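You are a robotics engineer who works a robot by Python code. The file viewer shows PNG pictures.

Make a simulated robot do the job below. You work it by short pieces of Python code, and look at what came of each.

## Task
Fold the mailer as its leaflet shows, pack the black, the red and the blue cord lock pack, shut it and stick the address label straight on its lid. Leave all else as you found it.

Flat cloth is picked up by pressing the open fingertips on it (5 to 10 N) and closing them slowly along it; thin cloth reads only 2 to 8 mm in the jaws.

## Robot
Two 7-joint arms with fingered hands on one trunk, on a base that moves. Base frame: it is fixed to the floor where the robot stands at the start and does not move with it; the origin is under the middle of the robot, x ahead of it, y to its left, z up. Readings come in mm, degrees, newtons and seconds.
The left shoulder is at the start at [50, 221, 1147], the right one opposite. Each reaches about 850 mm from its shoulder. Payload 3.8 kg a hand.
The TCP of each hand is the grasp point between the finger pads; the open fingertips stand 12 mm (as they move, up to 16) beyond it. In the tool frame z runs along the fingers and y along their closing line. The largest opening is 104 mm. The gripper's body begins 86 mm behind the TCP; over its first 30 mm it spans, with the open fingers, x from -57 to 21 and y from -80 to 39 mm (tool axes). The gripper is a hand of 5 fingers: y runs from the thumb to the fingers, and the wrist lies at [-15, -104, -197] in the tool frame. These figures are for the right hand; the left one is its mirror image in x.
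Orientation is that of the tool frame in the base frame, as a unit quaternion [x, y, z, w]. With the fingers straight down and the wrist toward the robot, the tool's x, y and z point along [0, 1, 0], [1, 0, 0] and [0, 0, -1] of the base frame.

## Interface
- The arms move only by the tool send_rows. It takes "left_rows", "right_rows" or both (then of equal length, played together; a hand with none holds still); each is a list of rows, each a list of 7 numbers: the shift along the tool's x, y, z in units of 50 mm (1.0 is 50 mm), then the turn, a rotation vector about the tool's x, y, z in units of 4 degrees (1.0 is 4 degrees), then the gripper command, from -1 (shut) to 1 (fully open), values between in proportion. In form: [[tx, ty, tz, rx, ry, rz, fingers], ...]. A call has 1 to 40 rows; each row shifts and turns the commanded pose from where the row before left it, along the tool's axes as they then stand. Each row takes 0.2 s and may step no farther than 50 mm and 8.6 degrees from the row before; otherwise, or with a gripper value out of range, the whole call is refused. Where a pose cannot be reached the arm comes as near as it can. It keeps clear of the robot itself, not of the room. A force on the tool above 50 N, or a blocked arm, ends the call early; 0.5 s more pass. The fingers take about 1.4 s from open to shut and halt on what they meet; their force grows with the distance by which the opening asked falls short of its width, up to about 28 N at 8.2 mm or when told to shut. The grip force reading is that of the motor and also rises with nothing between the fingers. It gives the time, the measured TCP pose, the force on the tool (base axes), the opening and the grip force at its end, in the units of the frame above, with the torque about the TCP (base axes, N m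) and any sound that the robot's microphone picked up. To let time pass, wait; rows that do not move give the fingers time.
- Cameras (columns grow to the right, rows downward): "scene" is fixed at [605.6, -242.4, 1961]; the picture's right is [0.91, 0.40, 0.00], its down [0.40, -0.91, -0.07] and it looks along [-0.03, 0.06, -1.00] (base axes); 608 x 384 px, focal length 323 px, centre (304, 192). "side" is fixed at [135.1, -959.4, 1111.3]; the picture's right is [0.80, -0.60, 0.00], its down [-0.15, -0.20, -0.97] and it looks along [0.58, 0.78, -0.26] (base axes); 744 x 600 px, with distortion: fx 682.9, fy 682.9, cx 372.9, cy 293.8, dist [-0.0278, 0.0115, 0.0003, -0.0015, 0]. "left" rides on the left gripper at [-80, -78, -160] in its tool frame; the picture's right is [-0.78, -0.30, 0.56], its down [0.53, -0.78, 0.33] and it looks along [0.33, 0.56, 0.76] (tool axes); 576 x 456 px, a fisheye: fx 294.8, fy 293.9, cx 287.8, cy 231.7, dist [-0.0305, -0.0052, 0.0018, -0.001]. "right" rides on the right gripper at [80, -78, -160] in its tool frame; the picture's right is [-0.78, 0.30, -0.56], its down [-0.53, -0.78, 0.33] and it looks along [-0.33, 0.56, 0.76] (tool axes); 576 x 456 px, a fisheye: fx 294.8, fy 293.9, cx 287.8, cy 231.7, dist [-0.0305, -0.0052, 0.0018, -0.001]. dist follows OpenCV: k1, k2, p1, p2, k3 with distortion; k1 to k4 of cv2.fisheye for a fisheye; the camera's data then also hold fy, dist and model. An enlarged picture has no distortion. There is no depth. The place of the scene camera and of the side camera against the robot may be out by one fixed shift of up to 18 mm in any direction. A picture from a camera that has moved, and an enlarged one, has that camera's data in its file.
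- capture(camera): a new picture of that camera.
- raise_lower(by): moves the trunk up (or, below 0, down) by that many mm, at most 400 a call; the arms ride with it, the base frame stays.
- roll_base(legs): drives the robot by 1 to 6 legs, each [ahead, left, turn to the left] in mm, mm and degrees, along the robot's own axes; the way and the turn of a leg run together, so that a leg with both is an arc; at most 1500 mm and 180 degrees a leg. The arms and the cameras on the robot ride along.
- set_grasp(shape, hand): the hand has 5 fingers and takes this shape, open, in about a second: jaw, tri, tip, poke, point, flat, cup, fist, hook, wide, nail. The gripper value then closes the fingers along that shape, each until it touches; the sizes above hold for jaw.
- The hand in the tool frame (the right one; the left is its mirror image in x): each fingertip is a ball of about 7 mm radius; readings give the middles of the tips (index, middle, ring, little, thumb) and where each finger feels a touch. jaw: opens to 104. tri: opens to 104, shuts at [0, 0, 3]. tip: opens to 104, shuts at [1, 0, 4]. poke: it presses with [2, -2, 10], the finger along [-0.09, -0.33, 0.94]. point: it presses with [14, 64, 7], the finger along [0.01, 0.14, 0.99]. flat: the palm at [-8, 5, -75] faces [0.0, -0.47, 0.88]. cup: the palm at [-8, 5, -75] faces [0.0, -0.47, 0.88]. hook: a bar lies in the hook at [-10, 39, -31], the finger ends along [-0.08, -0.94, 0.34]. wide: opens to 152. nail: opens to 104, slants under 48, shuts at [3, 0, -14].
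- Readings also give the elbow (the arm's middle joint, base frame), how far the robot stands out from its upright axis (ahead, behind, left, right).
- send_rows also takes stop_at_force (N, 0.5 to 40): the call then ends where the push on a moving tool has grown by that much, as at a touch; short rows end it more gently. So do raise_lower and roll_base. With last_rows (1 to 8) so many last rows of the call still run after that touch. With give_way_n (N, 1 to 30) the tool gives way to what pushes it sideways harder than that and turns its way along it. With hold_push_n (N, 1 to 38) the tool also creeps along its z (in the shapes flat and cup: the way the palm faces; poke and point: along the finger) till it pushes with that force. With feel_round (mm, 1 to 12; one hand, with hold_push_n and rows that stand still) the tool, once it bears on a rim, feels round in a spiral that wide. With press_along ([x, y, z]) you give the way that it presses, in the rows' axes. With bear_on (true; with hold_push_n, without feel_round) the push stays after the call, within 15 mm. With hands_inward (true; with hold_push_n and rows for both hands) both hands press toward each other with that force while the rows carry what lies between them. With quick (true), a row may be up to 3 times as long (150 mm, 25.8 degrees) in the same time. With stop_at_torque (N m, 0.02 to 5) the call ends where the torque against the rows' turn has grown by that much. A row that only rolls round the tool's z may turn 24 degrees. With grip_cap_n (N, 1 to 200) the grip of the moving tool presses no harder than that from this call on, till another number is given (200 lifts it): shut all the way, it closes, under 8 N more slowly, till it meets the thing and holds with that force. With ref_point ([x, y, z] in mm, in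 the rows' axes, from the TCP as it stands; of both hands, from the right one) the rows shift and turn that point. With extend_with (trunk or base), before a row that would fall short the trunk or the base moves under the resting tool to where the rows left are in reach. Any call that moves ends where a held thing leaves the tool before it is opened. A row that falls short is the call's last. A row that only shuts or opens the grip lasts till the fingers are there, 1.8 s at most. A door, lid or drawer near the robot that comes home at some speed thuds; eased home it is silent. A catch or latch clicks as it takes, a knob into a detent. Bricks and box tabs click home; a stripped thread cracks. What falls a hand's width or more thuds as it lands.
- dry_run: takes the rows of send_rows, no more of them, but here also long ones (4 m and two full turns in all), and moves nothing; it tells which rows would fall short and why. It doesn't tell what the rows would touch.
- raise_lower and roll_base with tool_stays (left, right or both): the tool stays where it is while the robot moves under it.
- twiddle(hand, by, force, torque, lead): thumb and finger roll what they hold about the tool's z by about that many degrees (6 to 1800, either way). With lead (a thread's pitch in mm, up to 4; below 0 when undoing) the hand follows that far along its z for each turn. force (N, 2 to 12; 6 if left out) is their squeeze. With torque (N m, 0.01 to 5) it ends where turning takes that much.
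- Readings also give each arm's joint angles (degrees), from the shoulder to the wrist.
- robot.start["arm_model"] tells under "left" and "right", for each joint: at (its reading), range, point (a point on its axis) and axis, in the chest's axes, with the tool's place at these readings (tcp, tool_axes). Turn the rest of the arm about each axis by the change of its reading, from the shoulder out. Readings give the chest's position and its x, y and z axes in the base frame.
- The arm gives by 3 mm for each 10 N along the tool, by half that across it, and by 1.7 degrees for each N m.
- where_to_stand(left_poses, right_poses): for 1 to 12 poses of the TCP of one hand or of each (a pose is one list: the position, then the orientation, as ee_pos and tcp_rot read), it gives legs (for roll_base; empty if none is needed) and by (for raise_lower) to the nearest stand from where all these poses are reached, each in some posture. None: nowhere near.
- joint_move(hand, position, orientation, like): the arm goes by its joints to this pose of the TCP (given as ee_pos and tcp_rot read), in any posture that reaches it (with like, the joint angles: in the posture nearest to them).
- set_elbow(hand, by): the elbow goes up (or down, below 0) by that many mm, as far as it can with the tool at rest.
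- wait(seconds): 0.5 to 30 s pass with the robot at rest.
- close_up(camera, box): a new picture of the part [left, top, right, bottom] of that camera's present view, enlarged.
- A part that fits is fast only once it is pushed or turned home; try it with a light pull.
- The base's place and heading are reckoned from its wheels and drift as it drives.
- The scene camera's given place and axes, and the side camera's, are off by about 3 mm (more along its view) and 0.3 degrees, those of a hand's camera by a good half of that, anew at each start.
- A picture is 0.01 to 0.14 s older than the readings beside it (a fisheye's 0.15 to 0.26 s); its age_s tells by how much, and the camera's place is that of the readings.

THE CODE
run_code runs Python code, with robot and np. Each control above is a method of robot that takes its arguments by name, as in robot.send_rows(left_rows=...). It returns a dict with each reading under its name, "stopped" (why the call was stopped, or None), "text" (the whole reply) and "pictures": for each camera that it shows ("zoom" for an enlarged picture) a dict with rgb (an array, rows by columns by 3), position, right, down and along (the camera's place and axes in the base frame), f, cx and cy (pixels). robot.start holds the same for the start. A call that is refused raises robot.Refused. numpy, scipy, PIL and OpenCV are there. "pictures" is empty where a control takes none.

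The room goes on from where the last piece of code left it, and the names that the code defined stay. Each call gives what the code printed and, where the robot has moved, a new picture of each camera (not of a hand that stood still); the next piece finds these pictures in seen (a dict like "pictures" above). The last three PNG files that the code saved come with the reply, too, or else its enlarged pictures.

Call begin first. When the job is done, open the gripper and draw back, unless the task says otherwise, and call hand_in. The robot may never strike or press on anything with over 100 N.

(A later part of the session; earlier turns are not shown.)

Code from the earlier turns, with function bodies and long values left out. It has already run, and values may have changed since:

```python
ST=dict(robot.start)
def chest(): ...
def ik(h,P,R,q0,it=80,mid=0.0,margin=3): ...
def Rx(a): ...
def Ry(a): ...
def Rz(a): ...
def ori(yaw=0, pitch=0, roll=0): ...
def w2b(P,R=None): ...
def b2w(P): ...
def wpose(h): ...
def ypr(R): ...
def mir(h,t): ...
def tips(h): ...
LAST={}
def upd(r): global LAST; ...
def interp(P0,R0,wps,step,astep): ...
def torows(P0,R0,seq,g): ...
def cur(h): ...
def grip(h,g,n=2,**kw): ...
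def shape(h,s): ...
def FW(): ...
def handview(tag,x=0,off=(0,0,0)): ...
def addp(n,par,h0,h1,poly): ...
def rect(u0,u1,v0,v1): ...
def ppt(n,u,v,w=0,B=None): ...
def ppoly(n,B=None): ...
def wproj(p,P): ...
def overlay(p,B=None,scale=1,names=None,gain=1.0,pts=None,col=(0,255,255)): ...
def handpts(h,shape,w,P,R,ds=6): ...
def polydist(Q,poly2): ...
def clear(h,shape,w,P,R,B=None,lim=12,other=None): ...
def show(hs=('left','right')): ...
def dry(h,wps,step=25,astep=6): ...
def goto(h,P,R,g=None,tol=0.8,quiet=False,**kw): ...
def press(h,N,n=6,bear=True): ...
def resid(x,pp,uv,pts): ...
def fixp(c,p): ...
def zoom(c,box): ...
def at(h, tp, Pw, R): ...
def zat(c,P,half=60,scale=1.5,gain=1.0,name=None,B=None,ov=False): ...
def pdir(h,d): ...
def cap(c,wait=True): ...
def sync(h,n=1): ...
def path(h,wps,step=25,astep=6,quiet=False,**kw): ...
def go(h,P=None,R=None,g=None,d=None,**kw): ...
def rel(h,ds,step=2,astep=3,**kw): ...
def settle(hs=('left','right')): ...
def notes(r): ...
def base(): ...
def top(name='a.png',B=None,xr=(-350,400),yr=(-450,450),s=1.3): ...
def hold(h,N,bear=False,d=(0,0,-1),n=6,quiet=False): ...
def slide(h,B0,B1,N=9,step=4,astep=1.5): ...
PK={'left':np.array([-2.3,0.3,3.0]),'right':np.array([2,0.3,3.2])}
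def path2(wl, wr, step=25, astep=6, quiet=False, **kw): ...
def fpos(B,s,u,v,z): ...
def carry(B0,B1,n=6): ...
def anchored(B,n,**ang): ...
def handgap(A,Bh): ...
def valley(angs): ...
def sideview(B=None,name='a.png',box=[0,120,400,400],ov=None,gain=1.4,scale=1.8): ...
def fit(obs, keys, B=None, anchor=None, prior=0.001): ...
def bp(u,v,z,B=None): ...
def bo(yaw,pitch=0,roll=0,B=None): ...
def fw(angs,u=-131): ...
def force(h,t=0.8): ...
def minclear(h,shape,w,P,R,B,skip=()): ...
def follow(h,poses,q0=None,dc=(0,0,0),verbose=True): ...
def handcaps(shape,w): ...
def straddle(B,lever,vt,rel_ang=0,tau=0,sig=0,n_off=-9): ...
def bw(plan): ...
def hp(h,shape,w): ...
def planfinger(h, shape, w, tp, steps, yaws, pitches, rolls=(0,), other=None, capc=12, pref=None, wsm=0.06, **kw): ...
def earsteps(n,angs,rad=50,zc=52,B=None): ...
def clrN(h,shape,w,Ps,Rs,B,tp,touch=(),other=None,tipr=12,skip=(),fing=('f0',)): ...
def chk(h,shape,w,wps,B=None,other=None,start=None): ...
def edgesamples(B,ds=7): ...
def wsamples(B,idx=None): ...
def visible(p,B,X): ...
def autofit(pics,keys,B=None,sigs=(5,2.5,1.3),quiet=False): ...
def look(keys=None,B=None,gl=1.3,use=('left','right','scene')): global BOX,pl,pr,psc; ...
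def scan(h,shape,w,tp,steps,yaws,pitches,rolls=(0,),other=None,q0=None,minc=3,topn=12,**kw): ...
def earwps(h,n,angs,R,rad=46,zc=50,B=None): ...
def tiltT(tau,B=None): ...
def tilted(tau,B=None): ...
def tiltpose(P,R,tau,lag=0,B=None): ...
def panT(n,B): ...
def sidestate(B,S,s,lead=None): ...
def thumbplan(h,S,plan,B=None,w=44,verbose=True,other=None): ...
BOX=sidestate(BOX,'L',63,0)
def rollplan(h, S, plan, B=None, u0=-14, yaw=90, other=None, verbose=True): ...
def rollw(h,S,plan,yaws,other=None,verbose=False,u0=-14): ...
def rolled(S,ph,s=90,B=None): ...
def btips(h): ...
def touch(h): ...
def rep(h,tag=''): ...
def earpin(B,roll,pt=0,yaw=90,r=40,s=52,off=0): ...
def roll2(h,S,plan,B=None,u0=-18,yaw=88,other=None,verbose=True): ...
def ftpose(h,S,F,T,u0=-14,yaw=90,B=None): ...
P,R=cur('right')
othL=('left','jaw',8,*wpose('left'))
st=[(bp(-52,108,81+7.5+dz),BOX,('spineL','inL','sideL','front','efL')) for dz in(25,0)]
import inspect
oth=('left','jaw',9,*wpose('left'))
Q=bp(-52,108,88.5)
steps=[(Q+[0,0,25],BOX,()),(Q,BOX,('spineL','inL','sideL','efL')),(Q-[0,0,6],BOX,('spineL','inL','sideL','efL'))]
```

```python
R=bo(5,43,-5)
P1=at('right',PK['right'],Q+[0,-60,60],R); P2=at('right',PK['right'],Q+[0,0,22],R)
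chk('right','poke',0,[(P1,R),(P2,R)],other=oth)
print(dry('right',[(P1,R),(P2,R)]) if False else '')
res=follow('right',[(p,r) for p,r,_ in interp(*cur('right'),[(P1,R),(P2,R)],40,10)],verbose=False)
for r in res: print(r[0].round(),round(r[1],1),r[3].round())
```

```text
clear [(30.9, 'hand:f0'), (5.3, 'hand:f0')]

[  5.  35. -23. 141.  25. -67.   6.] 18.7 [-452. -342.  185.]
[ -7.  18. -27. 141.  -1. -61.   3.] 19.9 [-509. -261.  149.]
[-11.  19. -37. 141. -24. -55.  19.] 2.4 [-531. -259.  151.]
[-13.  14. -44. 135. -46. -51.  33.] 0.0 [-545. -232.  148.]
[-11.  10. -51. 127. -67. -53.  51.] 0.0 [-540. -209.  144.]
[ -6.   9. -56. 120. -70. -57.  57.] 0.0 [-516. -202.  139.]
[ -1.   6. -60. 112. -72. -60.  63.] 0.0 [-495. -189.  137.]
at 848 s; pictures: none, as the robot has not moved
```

```python
path('right',[(P1,R)],step=20,astep=5)
path('right',[(P2,R)],step=12,astep=5)
print(btips('right')[0]); show('left')
look()
z=zat('left',Q,70,1.5,1.4,'c.png')
```

```text
off by [ -10.8 -121.7   31.9]
  > right hand out of reach, approached as far as the arm can: row 1 (row 1: joint 4 at its end (1 is at the shoulder); short by 9.0 mm and 4.0 degrees)
R P [-131.9  -64.5  182.7] ypr [43.2 13.5 -7.6] F [ 0.   0.7 -1.4] w 0.2 idx [-132.1  -62.6  179.8] th [-148.9  -65.3  220.4] el [-421 -430  287] q [ 19  61 -32 144  38 -58  19] 
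off by [ -11.6 -177.    66.5]
  > right hand out of reach, approached as far as the arm can: row 1 (row 1: joint 4 at its end (1 is at the shoulder); short by 8.0 mm and 0.0 degrees)
R P [-132.7  -59.9  179.3] ypr [43.2 13.5 -7.6] F [0.4 0.7 0.7] w 0.2 idx [-132.9  -58.   176.4] th [-149.7  -60.7  217. ] el [-419 -431  284] q [ 18  60 -33 144  37 -58  19] 
[-64.5 -69.2 176.4]
L P [-65.6 121.1  38.2] ypr [-91.4  -2.3  -0.1] F [-0.5  0.2  6.4] w 8.8 idx [-72.1 113.1  34.9] th [-65.6 131.5  35.9] el [-303  426  271] q [ 48  40 -61  92  84 -65 -54] {'touch': [[-6.0, 4.5, 3.0], [10.9, 3.2, 3.9], [25.9, 4.2, -0.1], [42.0, 3.7, -11.3], [0.0, -5.4, 2.1]]}
at 850 s; pictures: scene, right, side, a.png, b.png, c.png
```

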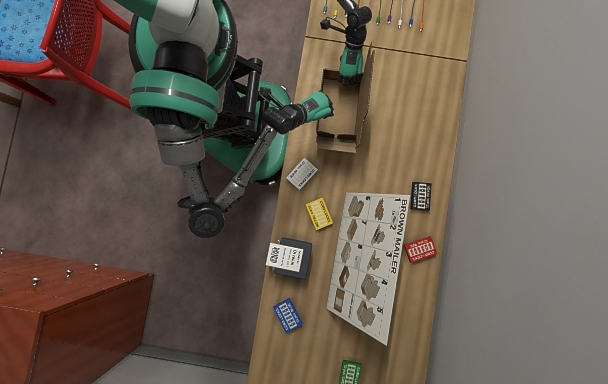

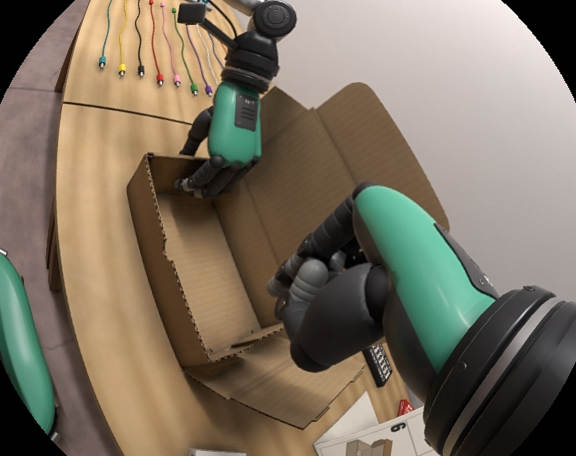

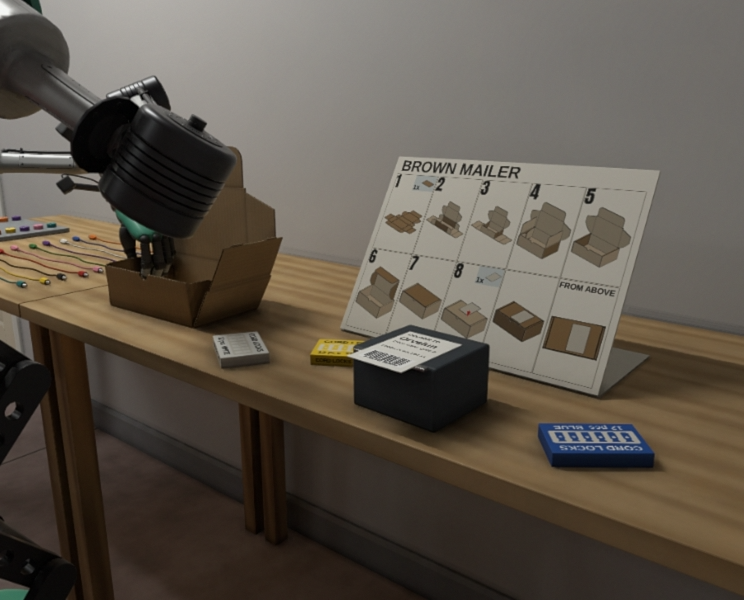

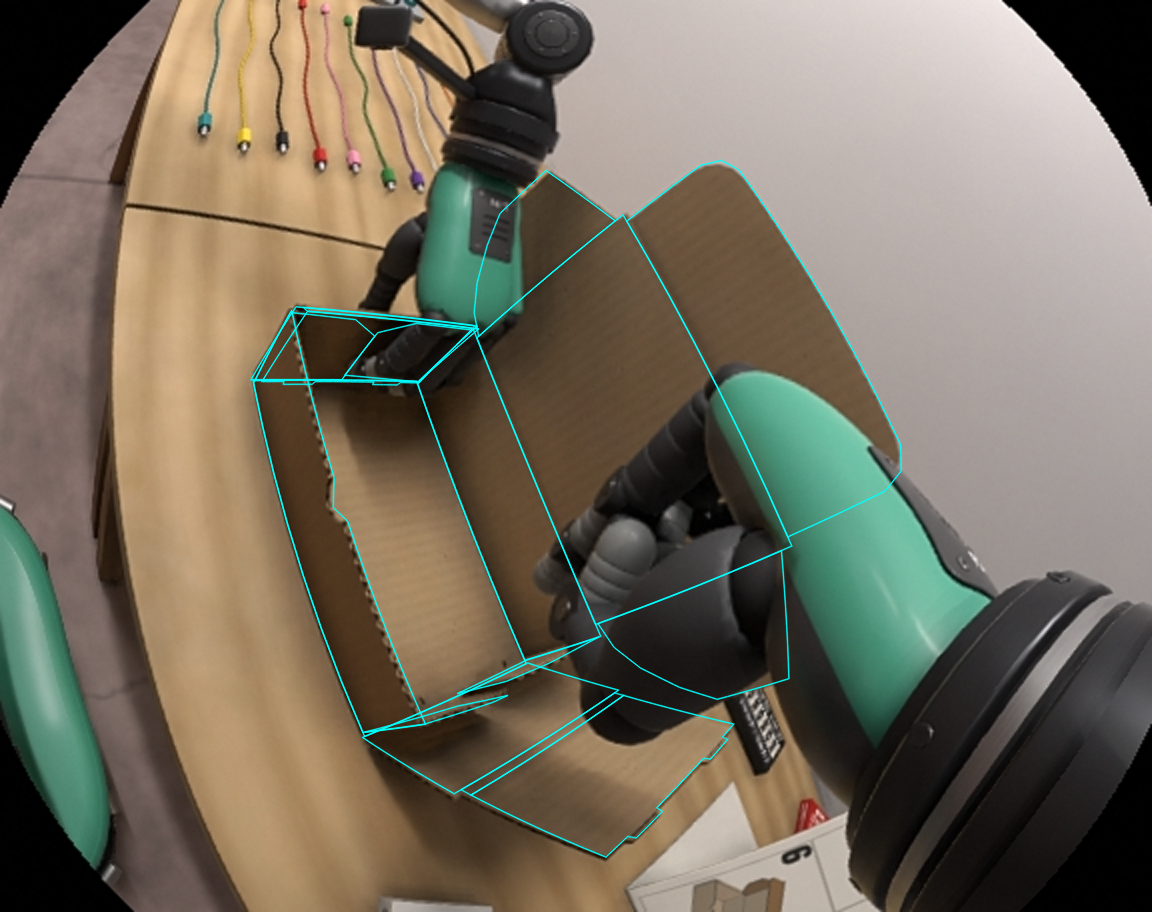

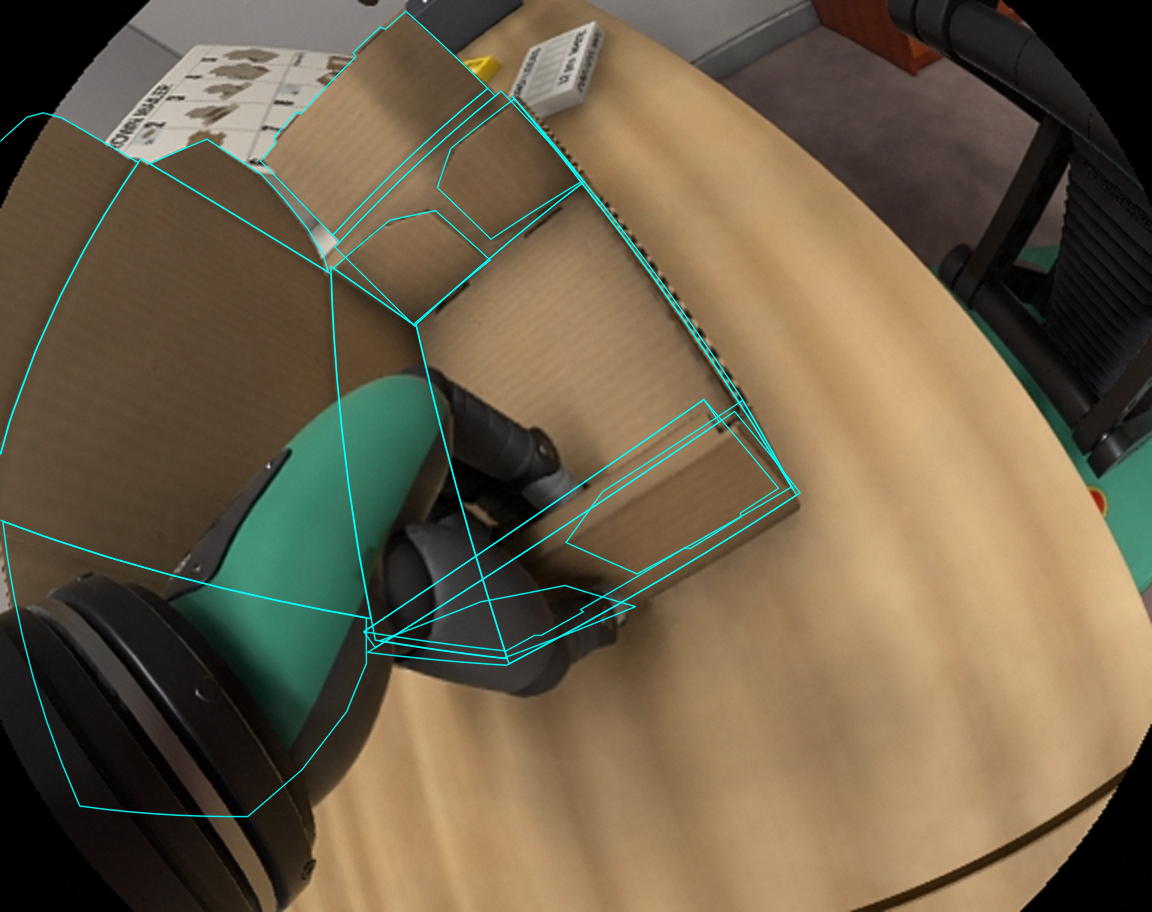

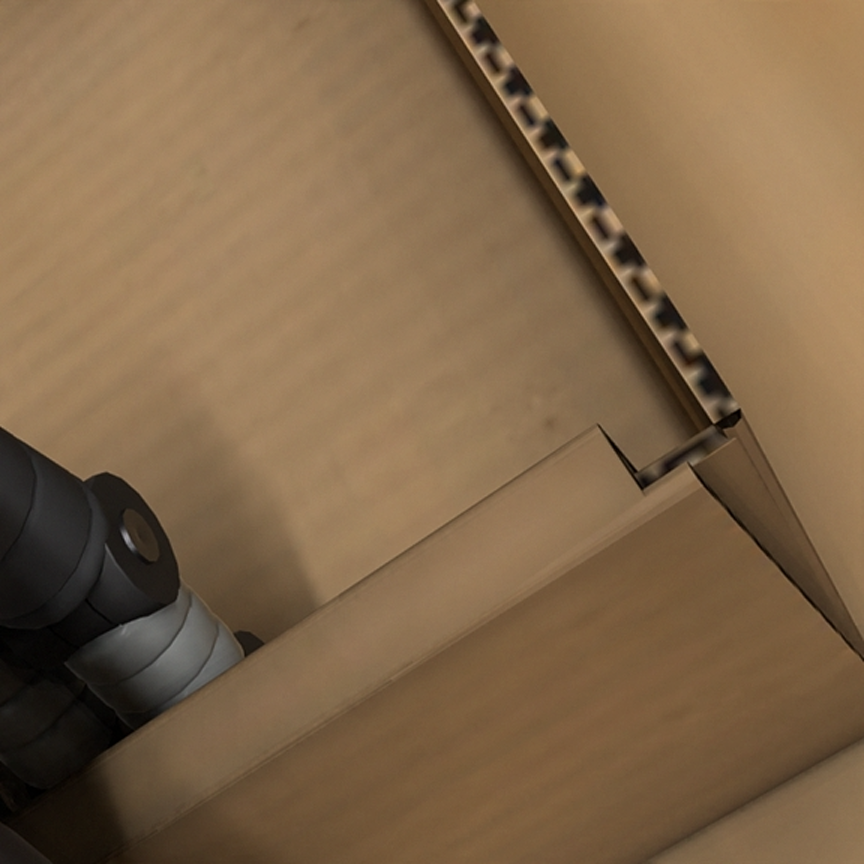

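```python
settle(('right',))
P0,R0=cur('right')
def tryp(h,wps,shape_,w,other=None):
    c=chk(h,shape_,w,wps,other=other)
    res=follow(h,[(p,r) for p,r,_ in interp(*cur(h),wps,25,7)],verbose=False)
    print('maxerr',round(max(r[1] for r in res),1),'q4',[int(r[0][3]) for r in res],'elz',round(min(r[3][2] for r in res)))
for Pa in ([-105,-40,140],[-110,-20,130],[-100,-50,125]):
  for Ra in (R0,bo(30,20,-7)):
    tryp('right',[(np.array(Pa,float),Ra),(P1+[0,0,-15],R),(P2,R)],'poke',0,oth)
```

```text
clear [(50.7, 'lid:f3'), (23.6, 'hand:f0'), (4.9, 'hand:f0')]
maxerr 0.7 q4 [141, 138, 135, 137, 138, 137, 136, 133, 129, 124, 120, 116, 112] elz 137
clear [(58.6, 'lid:f3'), (23.6, 'hand:f0'), (4.9, 'hand:f0')]
maxerr 6.5 q4 [141, 141, 138, 138, 137, 134, 130, 124, 120, 116, 112] elz 137
clear [(53.2, 'front:f0'), (23.6, 'hand:f0'), (4.9, 'hand:f0')]
maxerr 0.3 q4 [141, 137, 134, 136, 136, 136, 135, 132, 129, 124, 120, 116, 112] elz 137
clear [(54.6, 'front:f0'), (23.6, 'hand:f0'), (4.9, 'hand:f0')]
maxerr 5.9 q4 [141, 140, 137, 137, 135, 133, 129, 124, 120, 116, 112] elz 137
clear [(45.7, 'lid:f3'), (23.6, 'hand:f0'), (4.9, 'hand:f0')]
maxerr 0.0 q4 [140, 136, 133, 135, 136, 136, 135, 132, 129, 124, 120, 116, 112] elz 137
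clear [(53.6, 'lid:f3'), (23.6, 'hand:f0'), (4.9, 'hand:f0')]
maxerr 4.3 q4 [141, 139, 136, 137, 136, 133, 129, 124, 120, 116, 112] elz 137
at 850 s; pictures: scene, side
```

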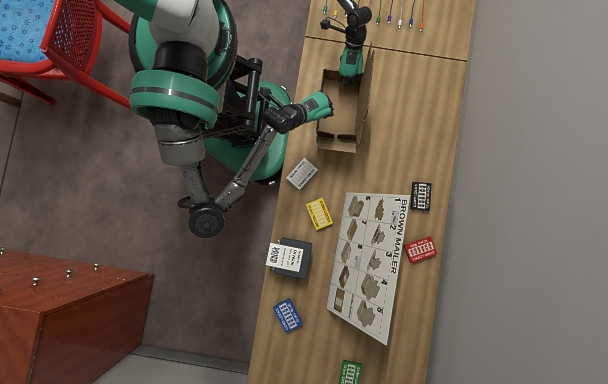

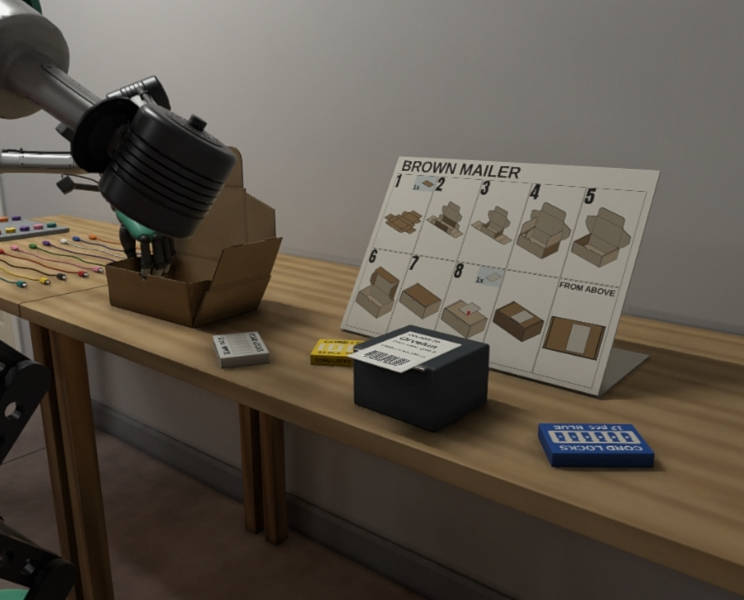

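```python
r=path('right',[(np.array([-100,-30,128.]),R0)],step=15,astep=5)
r=path('right',[(P1+[0,0,-20],R)],step=15,astep=5)
if np.linalg.norm(wpose('right')[0]-(P1+[0,0,-20]))<6:
    path('right',[(P2,R)],step=10,astep=5)
print(btips('right')[0]); show('left')
look()
z=zat('left',Q,90,1.5,1.4,'c.png')
```

```text
R P [-102.7  -28.6  127.7] ypr [43.2 13.5 -7.6] F [ 0.3 -1.  -0.3] w 0.2 idx [-102.9  -26.7  124.8] th [-119.7  -29.4  165.4] el [-404 -391  239] q [ 21  49 -41 133  28 -56  15] 
R P [-123.2   57.8  130.3] ypr [ 4.4 43.2 -4.8] F [-0.6  1.   0.3] w 0.2 idx [-121.    59.7  128.4] th [-154.2   63.7  157.1] el [-522 -232  144] q [ -7  14 -54 124 -68 -57  59] 
R P [-123.4  116.3  115.7] ypr [ 4.5 43.1 -4.9] F [-1.  -1.2 -0.4] w 0.2 idx [-121.2  118.2  113.8] th [-154.4  122.2  142.5] el [-507 -184  140] q [ -4   5 -58 112 -74 -58  62] 
[-54.4 107.  113.8]
L P [-65.6 121.2  38.1] ypr [-91.4  -2.2  -0. ] F [-0.8 -0.4  5.1] w 8.8 idx [-71.6 111.9  34.7] th [-65.6 131.6  35.8] el [-301  426  271] q [ 48  40 -61  92  84 -65 -54] {'touch': [[-5.6, 5.2, 3.4], [11.4, 5.0, 3.9], [26.6, 3.9, 0.2], [42.9, 3.7, -12.0], [-0.1, -5.3, 2.3]]}
at 857 s; pictures: scene, right, side, a.png, b.png, c.png
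```

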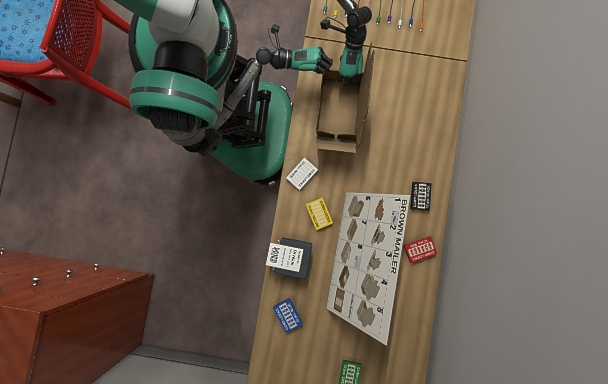

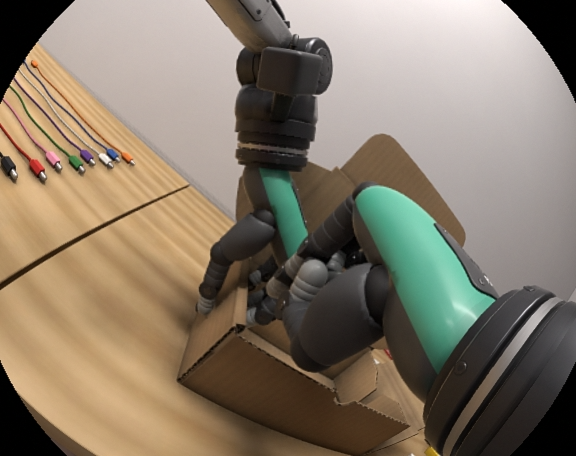

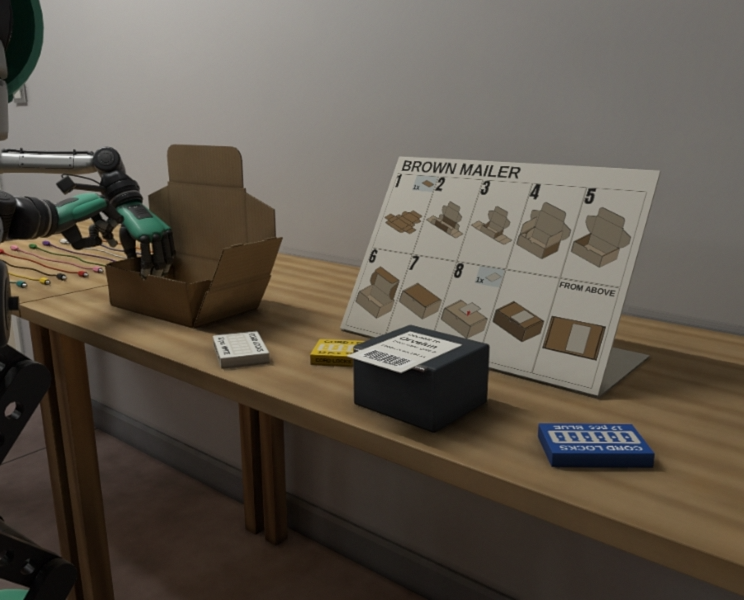

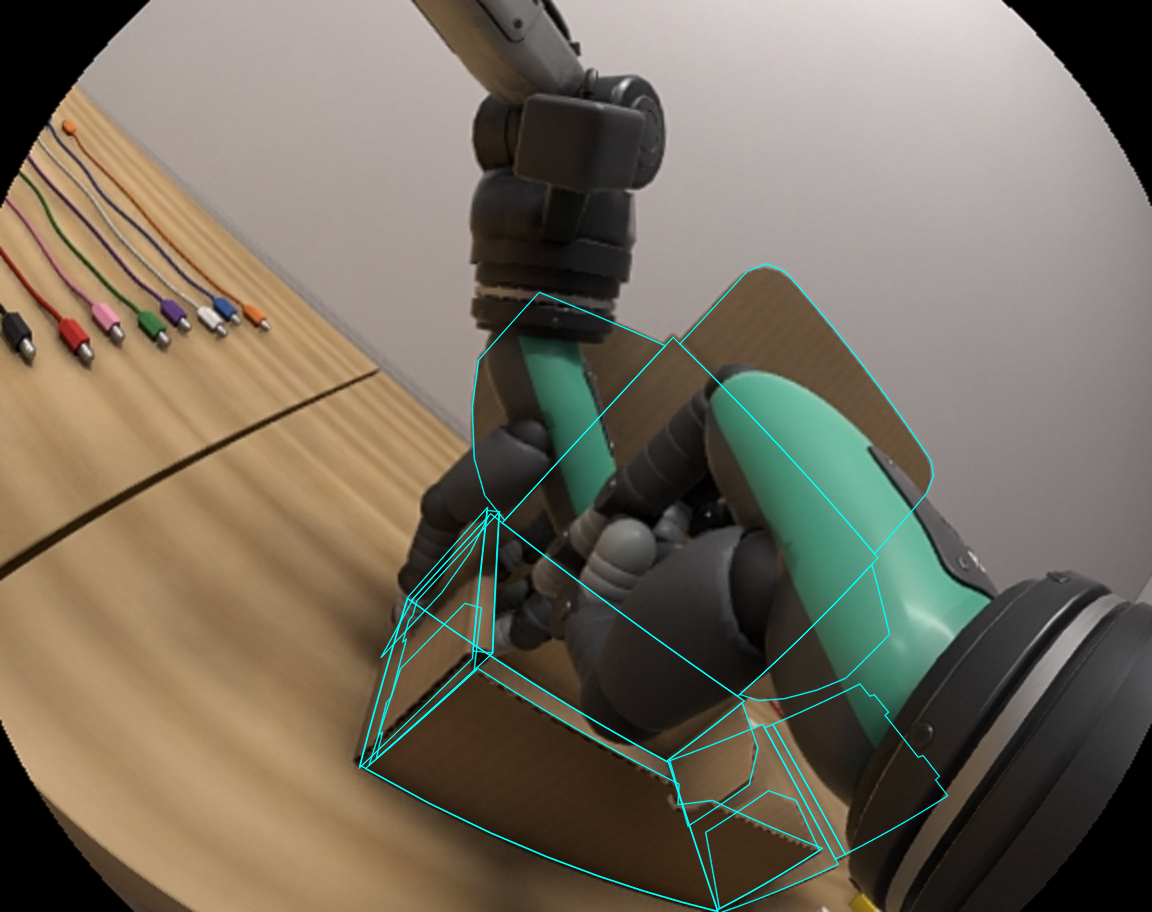

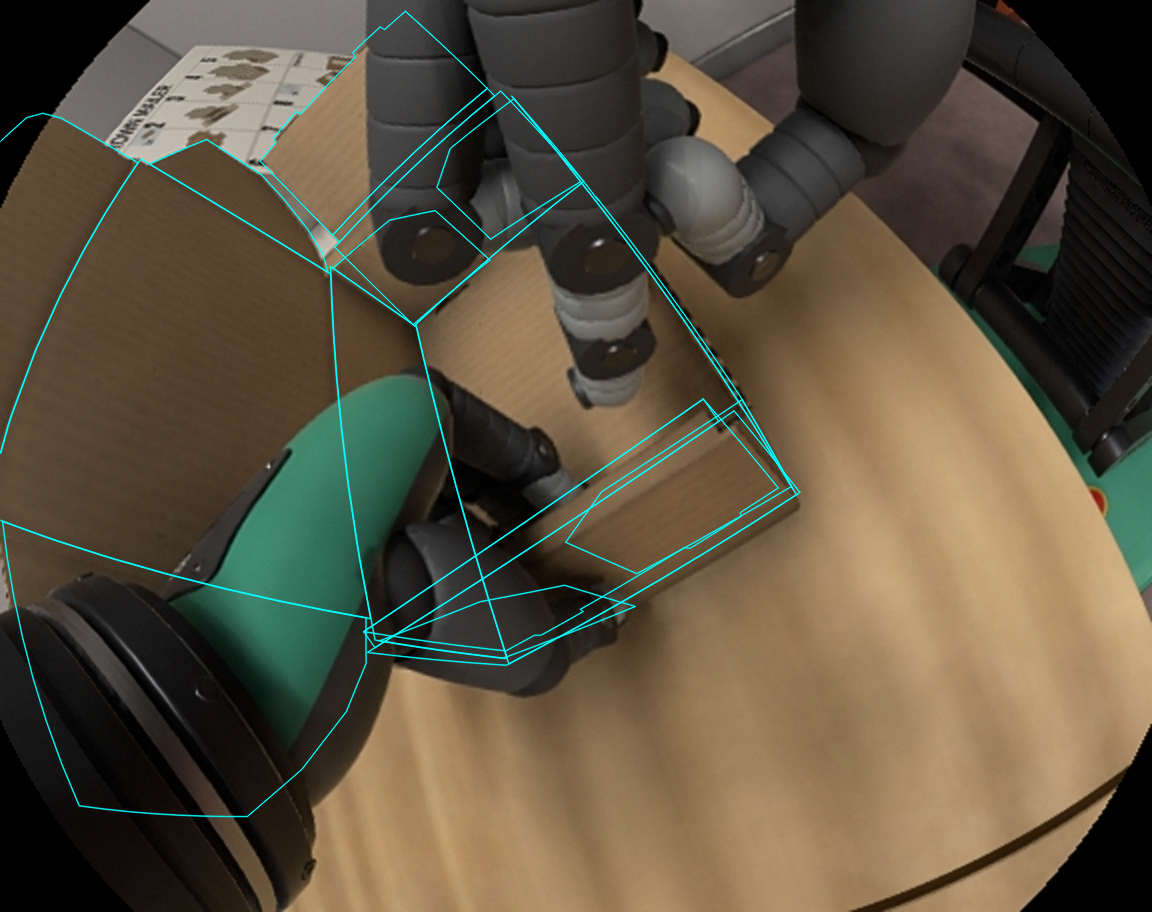

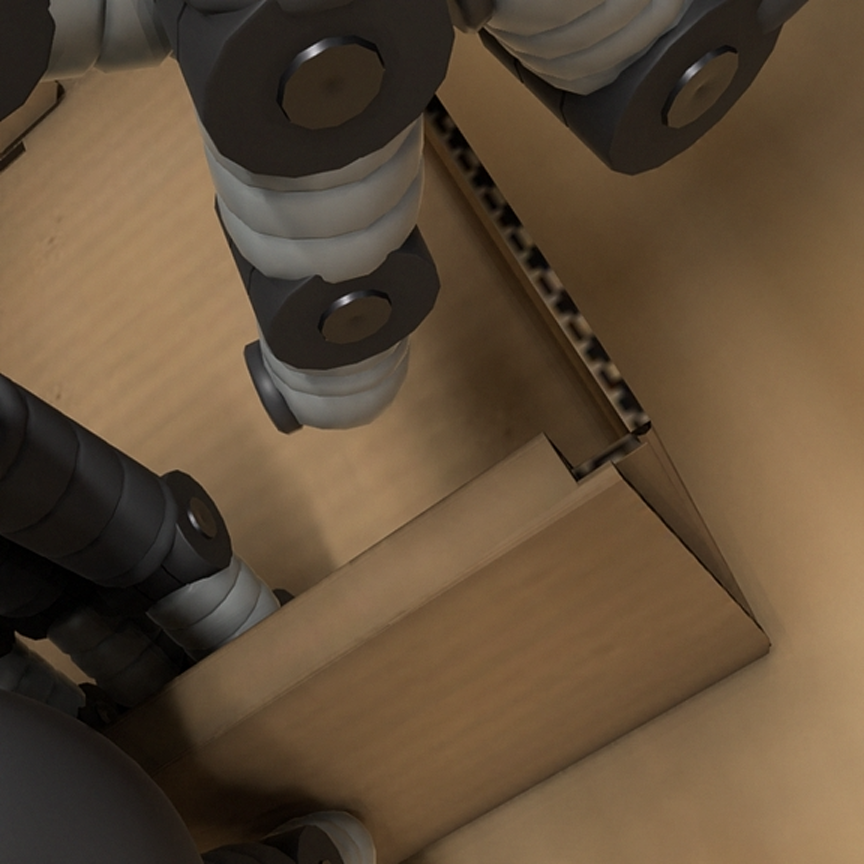

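```python
rel('right',[[3,2.5,-14]],step=5)
r=rel('right',[[0,0,-22]],step=2,stop_at_force=3)
print(btips('right')[0])
z=zat('right',bp(-60,110,75),50,1.5,1.4,'a.png')
z=zat('left',Q,70,1.5,1.4,'c.png')
```

```text
R P [-120.3  119.9   98.8] ypr [ 4.5 43.  -4.8] F [ 1.  -0.9 -0.3] w 0.2 idx [-118.1  121.8   96.9] th [-151.2  125.7  125.6] el [-505 -183  140] q [ -4   5 -58 109 -75 -57  65] 
  > stopped in row 8 (right hand): the force on the tool changed by as much as was asked
R P [-121.5  118.5   87.8] ypr [ 4.5 43.  -4.8] F [-0.2  0.6  3. ] w 0.2 idx [-119.3  120.4   85.9] th [-152.4  124.3  114.6] el [-506 -183  138] q [ -4   5 -58 108 -76 -56  67] {'touch': [[1.7, -3.8, 6.9], None, None, None, None]}
[-52.4 109.2  85.9]
at 861 s; pictures: scene, right, side, a.png, c.png
```

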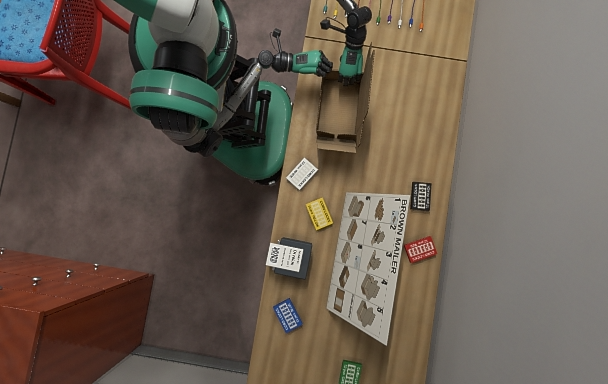

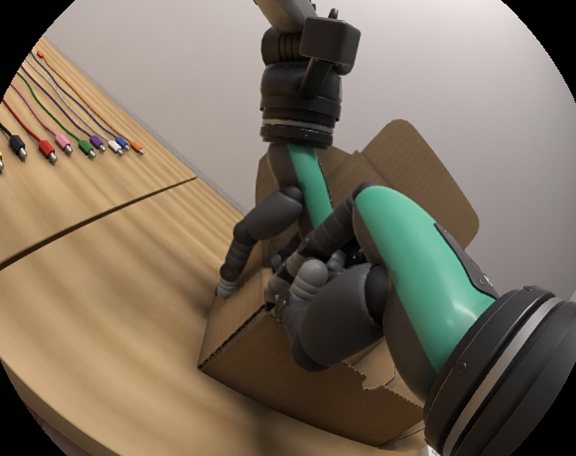

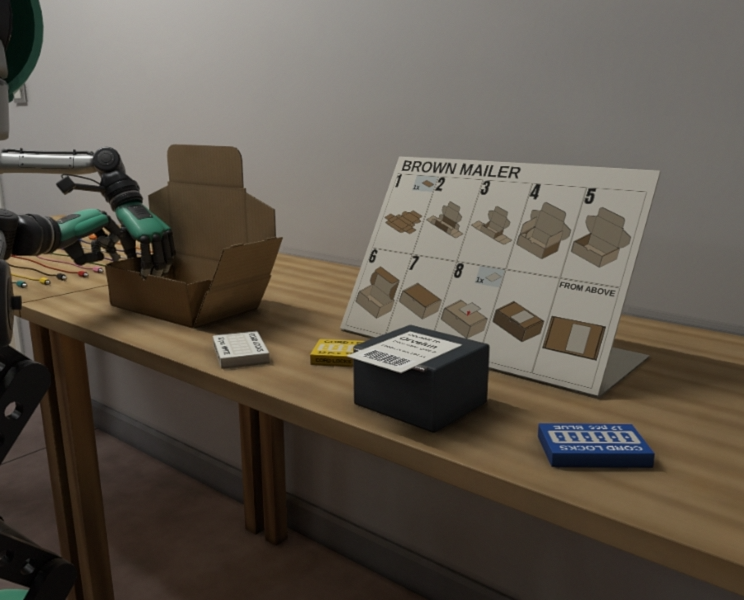

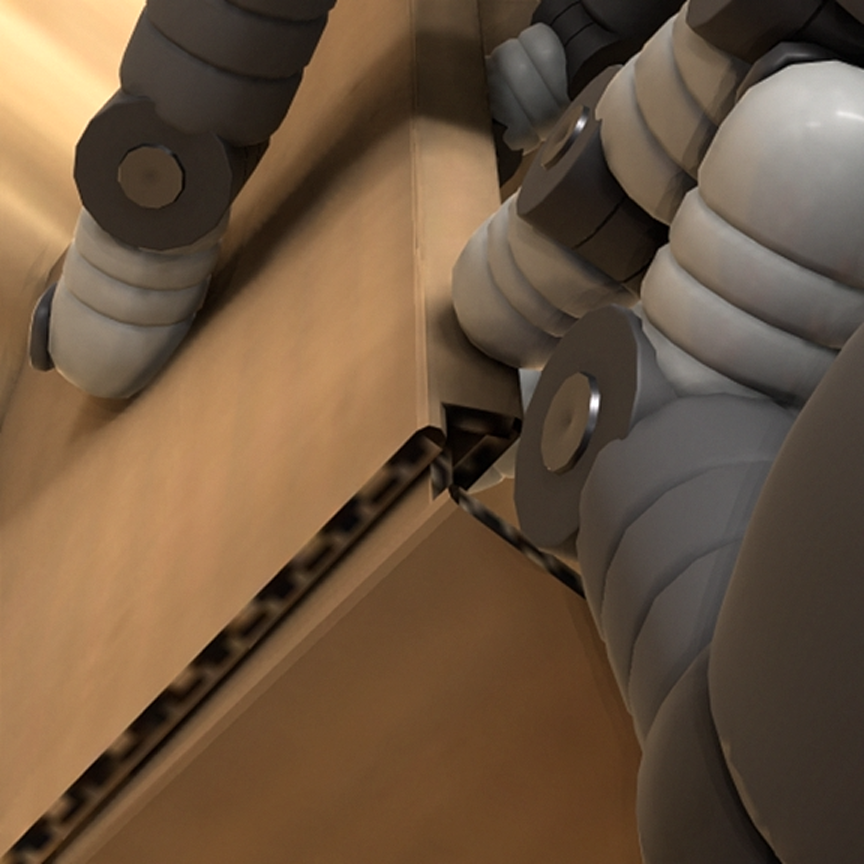

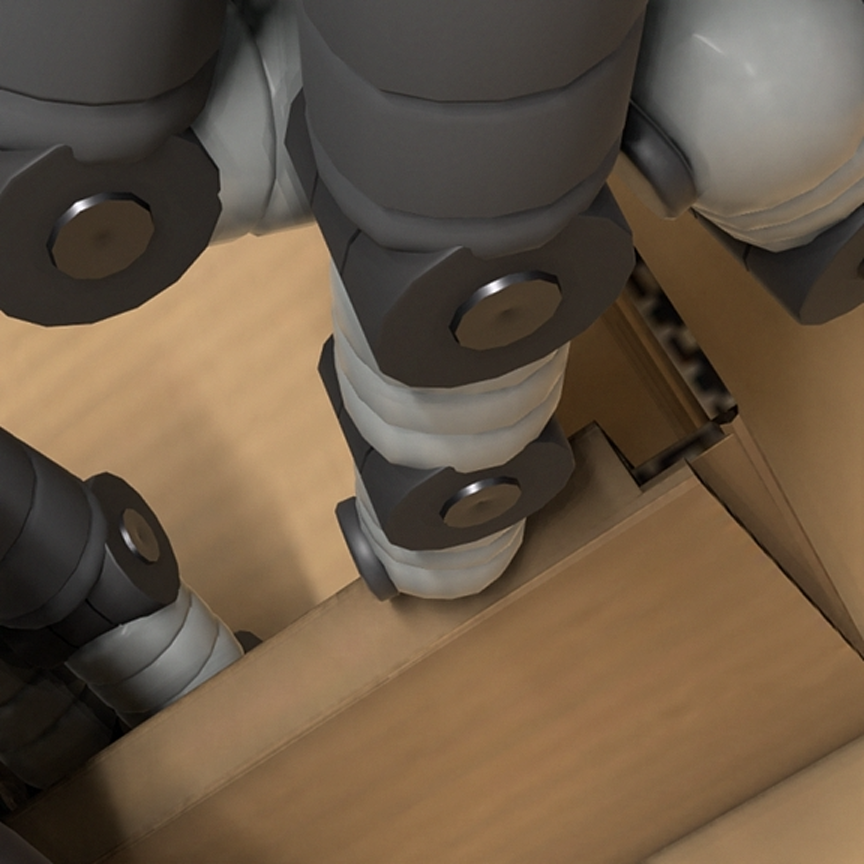

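```python
for N in (12,20,28):
    r=hold('right',N,bear=True,n=6)
    print(N,btips('right')[0], 'L',ST['left_force'] if 'left_force' in ST else '', ST['left_grip_width'])
    if 'click' in r['text'].lower(): print(r['text']); break
z=zat('right',bp(-60,110,75),50,1.5,1.4,'a.png')
z=zat('left',Q,70,1.5,1.4,'c.png')
```

```text
R P [-121.9  120.2   84.7] ypr [ 4.5 43.5 -4.6] F [-0.2  0.7 12. ] w 0.2 idx [-116.9  122.6   83.3] th [-153.   125.9  111.3] el [-504 -182  140] q [ -4   5 -58 107 -77 -56  69] {'touch': [[0.0, -0.2, 6.9], None, None, None, None]}
12 [-50.1 111.4  83.3] L  8.8
R P [-120.1  119.5   83.8] ypr [ 4.3 44.2 -4.6] F [-0.4 -0.5 19.4] w 0.2 idx [-116.4  122.5   81.7] th [-151.6  125.3  110.1] el [-505 -184  138] q [ -3   5 -58 106 -78 -56  70] {'touch': [[1.0, 0.9, 7.3], None, None, None, None]}
20 [-49.5 111.4  81.7] L  8.6
R P [-122.4  120.1   55.1] ypr [ 4.7 43.2 -4.6] F [-1.   0.6 23.6] w 0.2 idx [-126.4  122.4   51.8] th [-153.5  125.8   81.9] el [-503 -184  140] q [ -3   6 -58 102 -80 -55  75] {'touch': [[-2.6, -4.3, 4.1], [-8.7, 1.2, -27.1], None, None, None]}
28 [-59.6 111.1  51.8] L  8.7
at 867 s; pictures: scene, right, side, a.png, c.png
```

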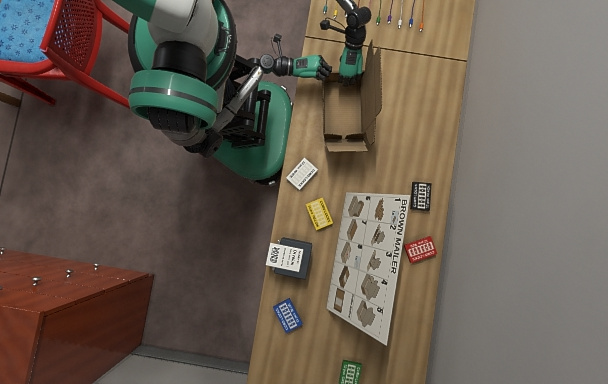

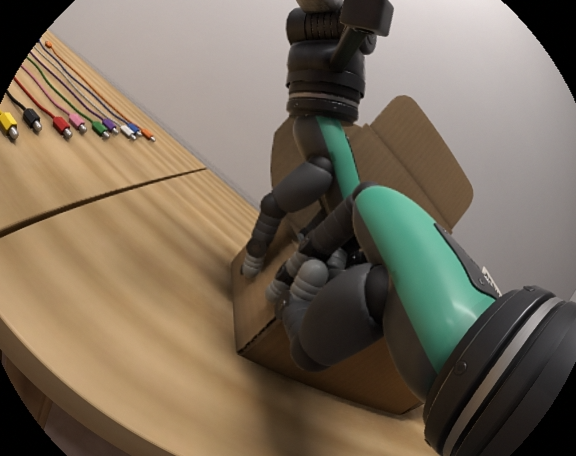

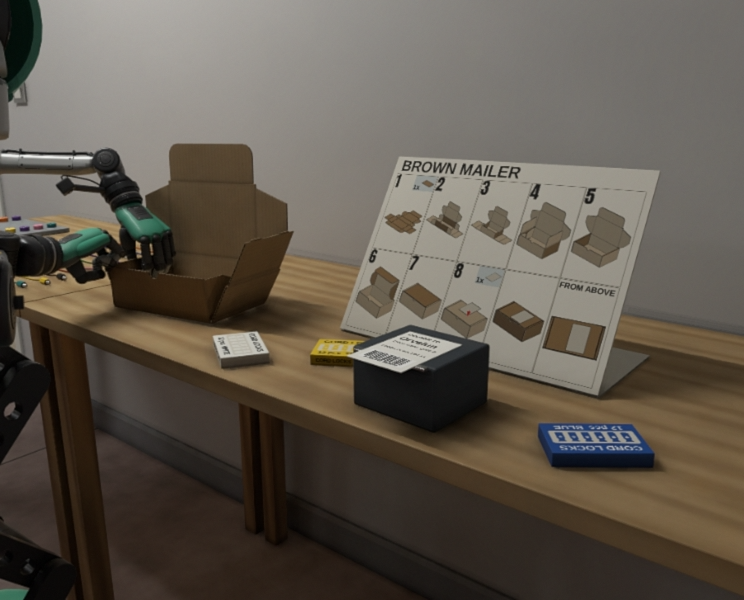

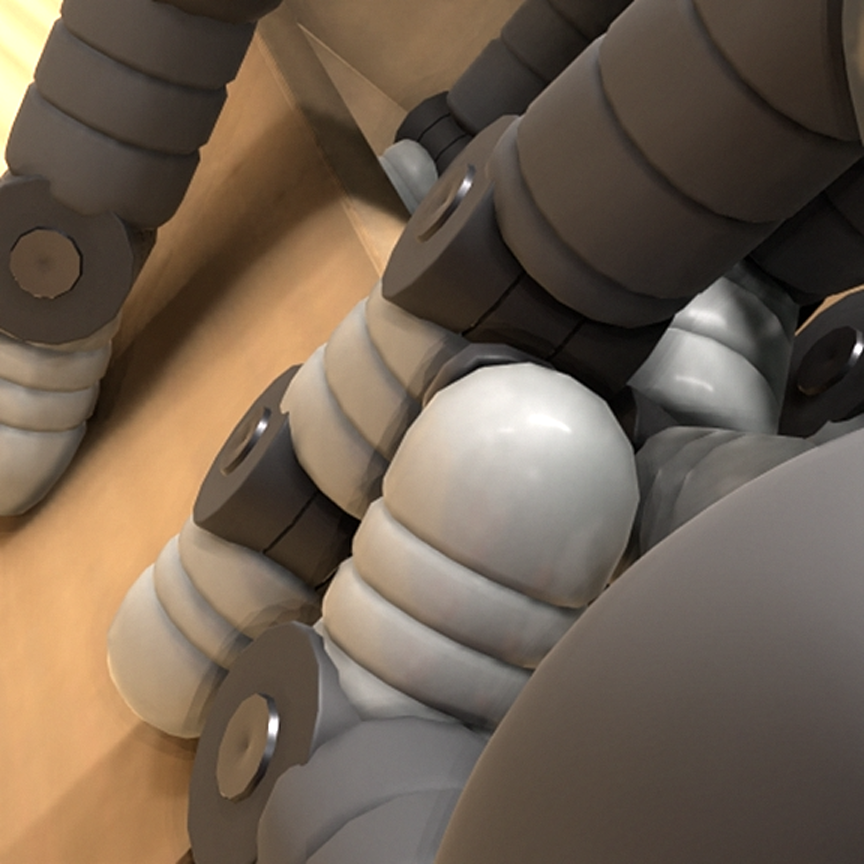

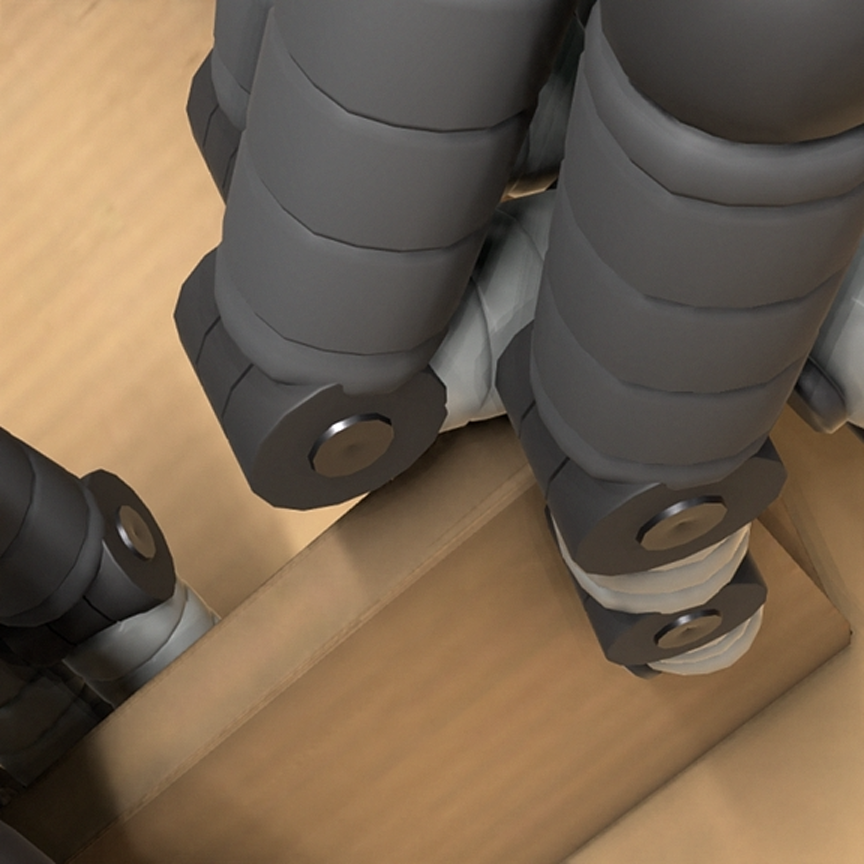

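```python
P,Rr=wpose('right'); print('mid contact W',(P+Rr@np.array([-8.7,1.2,-27.1])).round(1)); show('left')
print(LAST.get('text','')[:1500] if isinstance(LAST,dict) else '')
rel('right',[[0,1,12]],step=3)
rel('right',[[-3,2,45]],step=6)
settle(('right',)); show('left')
B=dict(BOX); B['th']=7; B['x']=-55; 
look(['x','y','th','back','front','sideR','lid'],B)
print(BOX)
```

```text
mid contact W [-138.1  112.6   77.1]
L P [-66.  121.6  36.7] ypr [-91.2  -2.2   0.2] F [ 1.9 -1.9  7.8] w 8.7 idx [-71.8 110.8  32. ] th [-67.1 130.9  35.7] el [-301  424  270] q [ 48  40 -61  92  84 -65 -54] {'touch': [[-6.5, 7.6, 4.3], [10.2, 5.1, 3.9], None, None, [0.5, -3.3, 2.2]]}
t: 867.1
left_ee_pos: [515.3, 281.9, 817.2]
left_tcp_rot: [0.99, 0.143, -0.001, -0.019]
left_contact_force: [2.4, -1.2, 7.8]
left_mean force: [2.67, -0.97, 7.61]
left_still pressing with: 7
left_torque: [-0.02, 0.03, 0.07]
left_grip_width: 8.7
left_gripper_force: 13.5
left_shape: jaw
left_fingertips: [[-5.6, 11.0, 4.3], [11.5, 10.4, 3.3], [26.8, 9.2, -0.7], [42.0, 8.6, -12.1], [-1.3, -9.3, 1.3]]
left_touch: [[-6.5, 7.6, 4.3], [10.2, 5.1, 3.9], -, -, [0.5, -3.3, 2.2]]
left_joint angles: [48.1, 40.1, -60.7, 91.8, 84.1, -64.6, -54.3]
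left_elbow: [199.5, 499.3, 1050.2]
right_ee_pos: [463.0, 264.8, 836.4]
right_tcp_rot: [0.505, 0.78, 0.285, 0.236]
right_contact_force: [2.1, 1.5, 30.5]
right_mean force: [1.34, 1.23, 29.69]
right_still pressing with: 28
right_torque: [-0.43, 0.56, 0.1]
right_grip_width: 0.2
right_gripper_force: 0.0
right_shape: poke
right_fingertips: [[3.8, -7.0, -0.3], [-9.6, -4.3, -49.2], [-25.5, -6.1, -55.7], [-37.3, -8.9, -62.1], [6.0, -3.5, -40.8]]
right_touch: [[-1.5, -6.3, 4.2], [-8.8, -1.2, -27.3], -, -, -]
right_joint angles: [-3.0, 5.4, -58.3, 101.8, -79.2, -55.2, 74.3]
right_elbow: [191.8, -142.4, 918.8]
trunk travel left (down, up): [-287.0, 170.0]
robot x, y, heading: [118.4, 70.1, 17.1]
stands out: [512.0, 380.0, 468.0, 343.0]
chest position: [106.4, 66.4, 1215.5]
chest axes: [[0.9527, 0.2945, -0.0748], [-0.2953, 0.9554, 0.0006], [0.0716, 0.0215, 0.9972]]
off by [ 1.7 -0.9 -9.7]
R P [-120.7  120.2   57.4] ypr [ 4.8 42.9 -4.7] F [-1.2 -0.4 12.2] w 0.2 idx [-126.3  123.2   52.6] th [-151.6  125.9   84.3] el [-504 -183  139] q [ -3   5 -58 102 -78 -55  73] {'touch': [[-1.9, -7.3, 1.0], [-9.3, -0.9, -25.2], None, None, None]}
off by [  1.1  -1.7 -14.6]
R P [-124.3  121.5   97.5] ypr [ 4.8 42.9 -4.7] F [ 0.9 -0.4  0. ] w 0.2 idx [-122.3  124.2   95.2] th [-155.2  127.2  124.4] el [-511 -179  141] q [ -4   4 -58 109 -75 -56  65] 
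L P [-65.9 120.6  35.7] ypr [-91.3  -2.2  -0.1] F [-1.1 -1.6  7.1] w 9.4 idx [-71.6 109.4  32.3] th [-66.6 129.9  33.8] el [-301  424  270] q [ 48  40 -61  92  84 -65 -54] {'touch': [[-6.3, 6.9, 3.2], [11.1, 4.4, 4.1], None, None, [0.7, -3.9, 1.4]]}
{'x': -55.8, 'y': 11.1, 'th': 6.7, 'back': 87.1, 'front': 86.1, 'sideR': 61.4, 'lid': 0.7}
{'x': -55.8, 'y': 11.1, 'th': 6.7, 'back': 87.1, 'front': 86.1, 'lid': 0.7, 'efL': 91.5, 'ebL': 84, 'efR': 83.4, 'ebR': 89.1, 'tilt': 0, 'sideR': 61.4, 'spineR': 0, 'inR': 0, 'roll': 0, 'sideL': 90, 'spineL': 57, 'inL': 124}
at 872 s; pictures: scene, right, side, a.png, b.png, c.png
```

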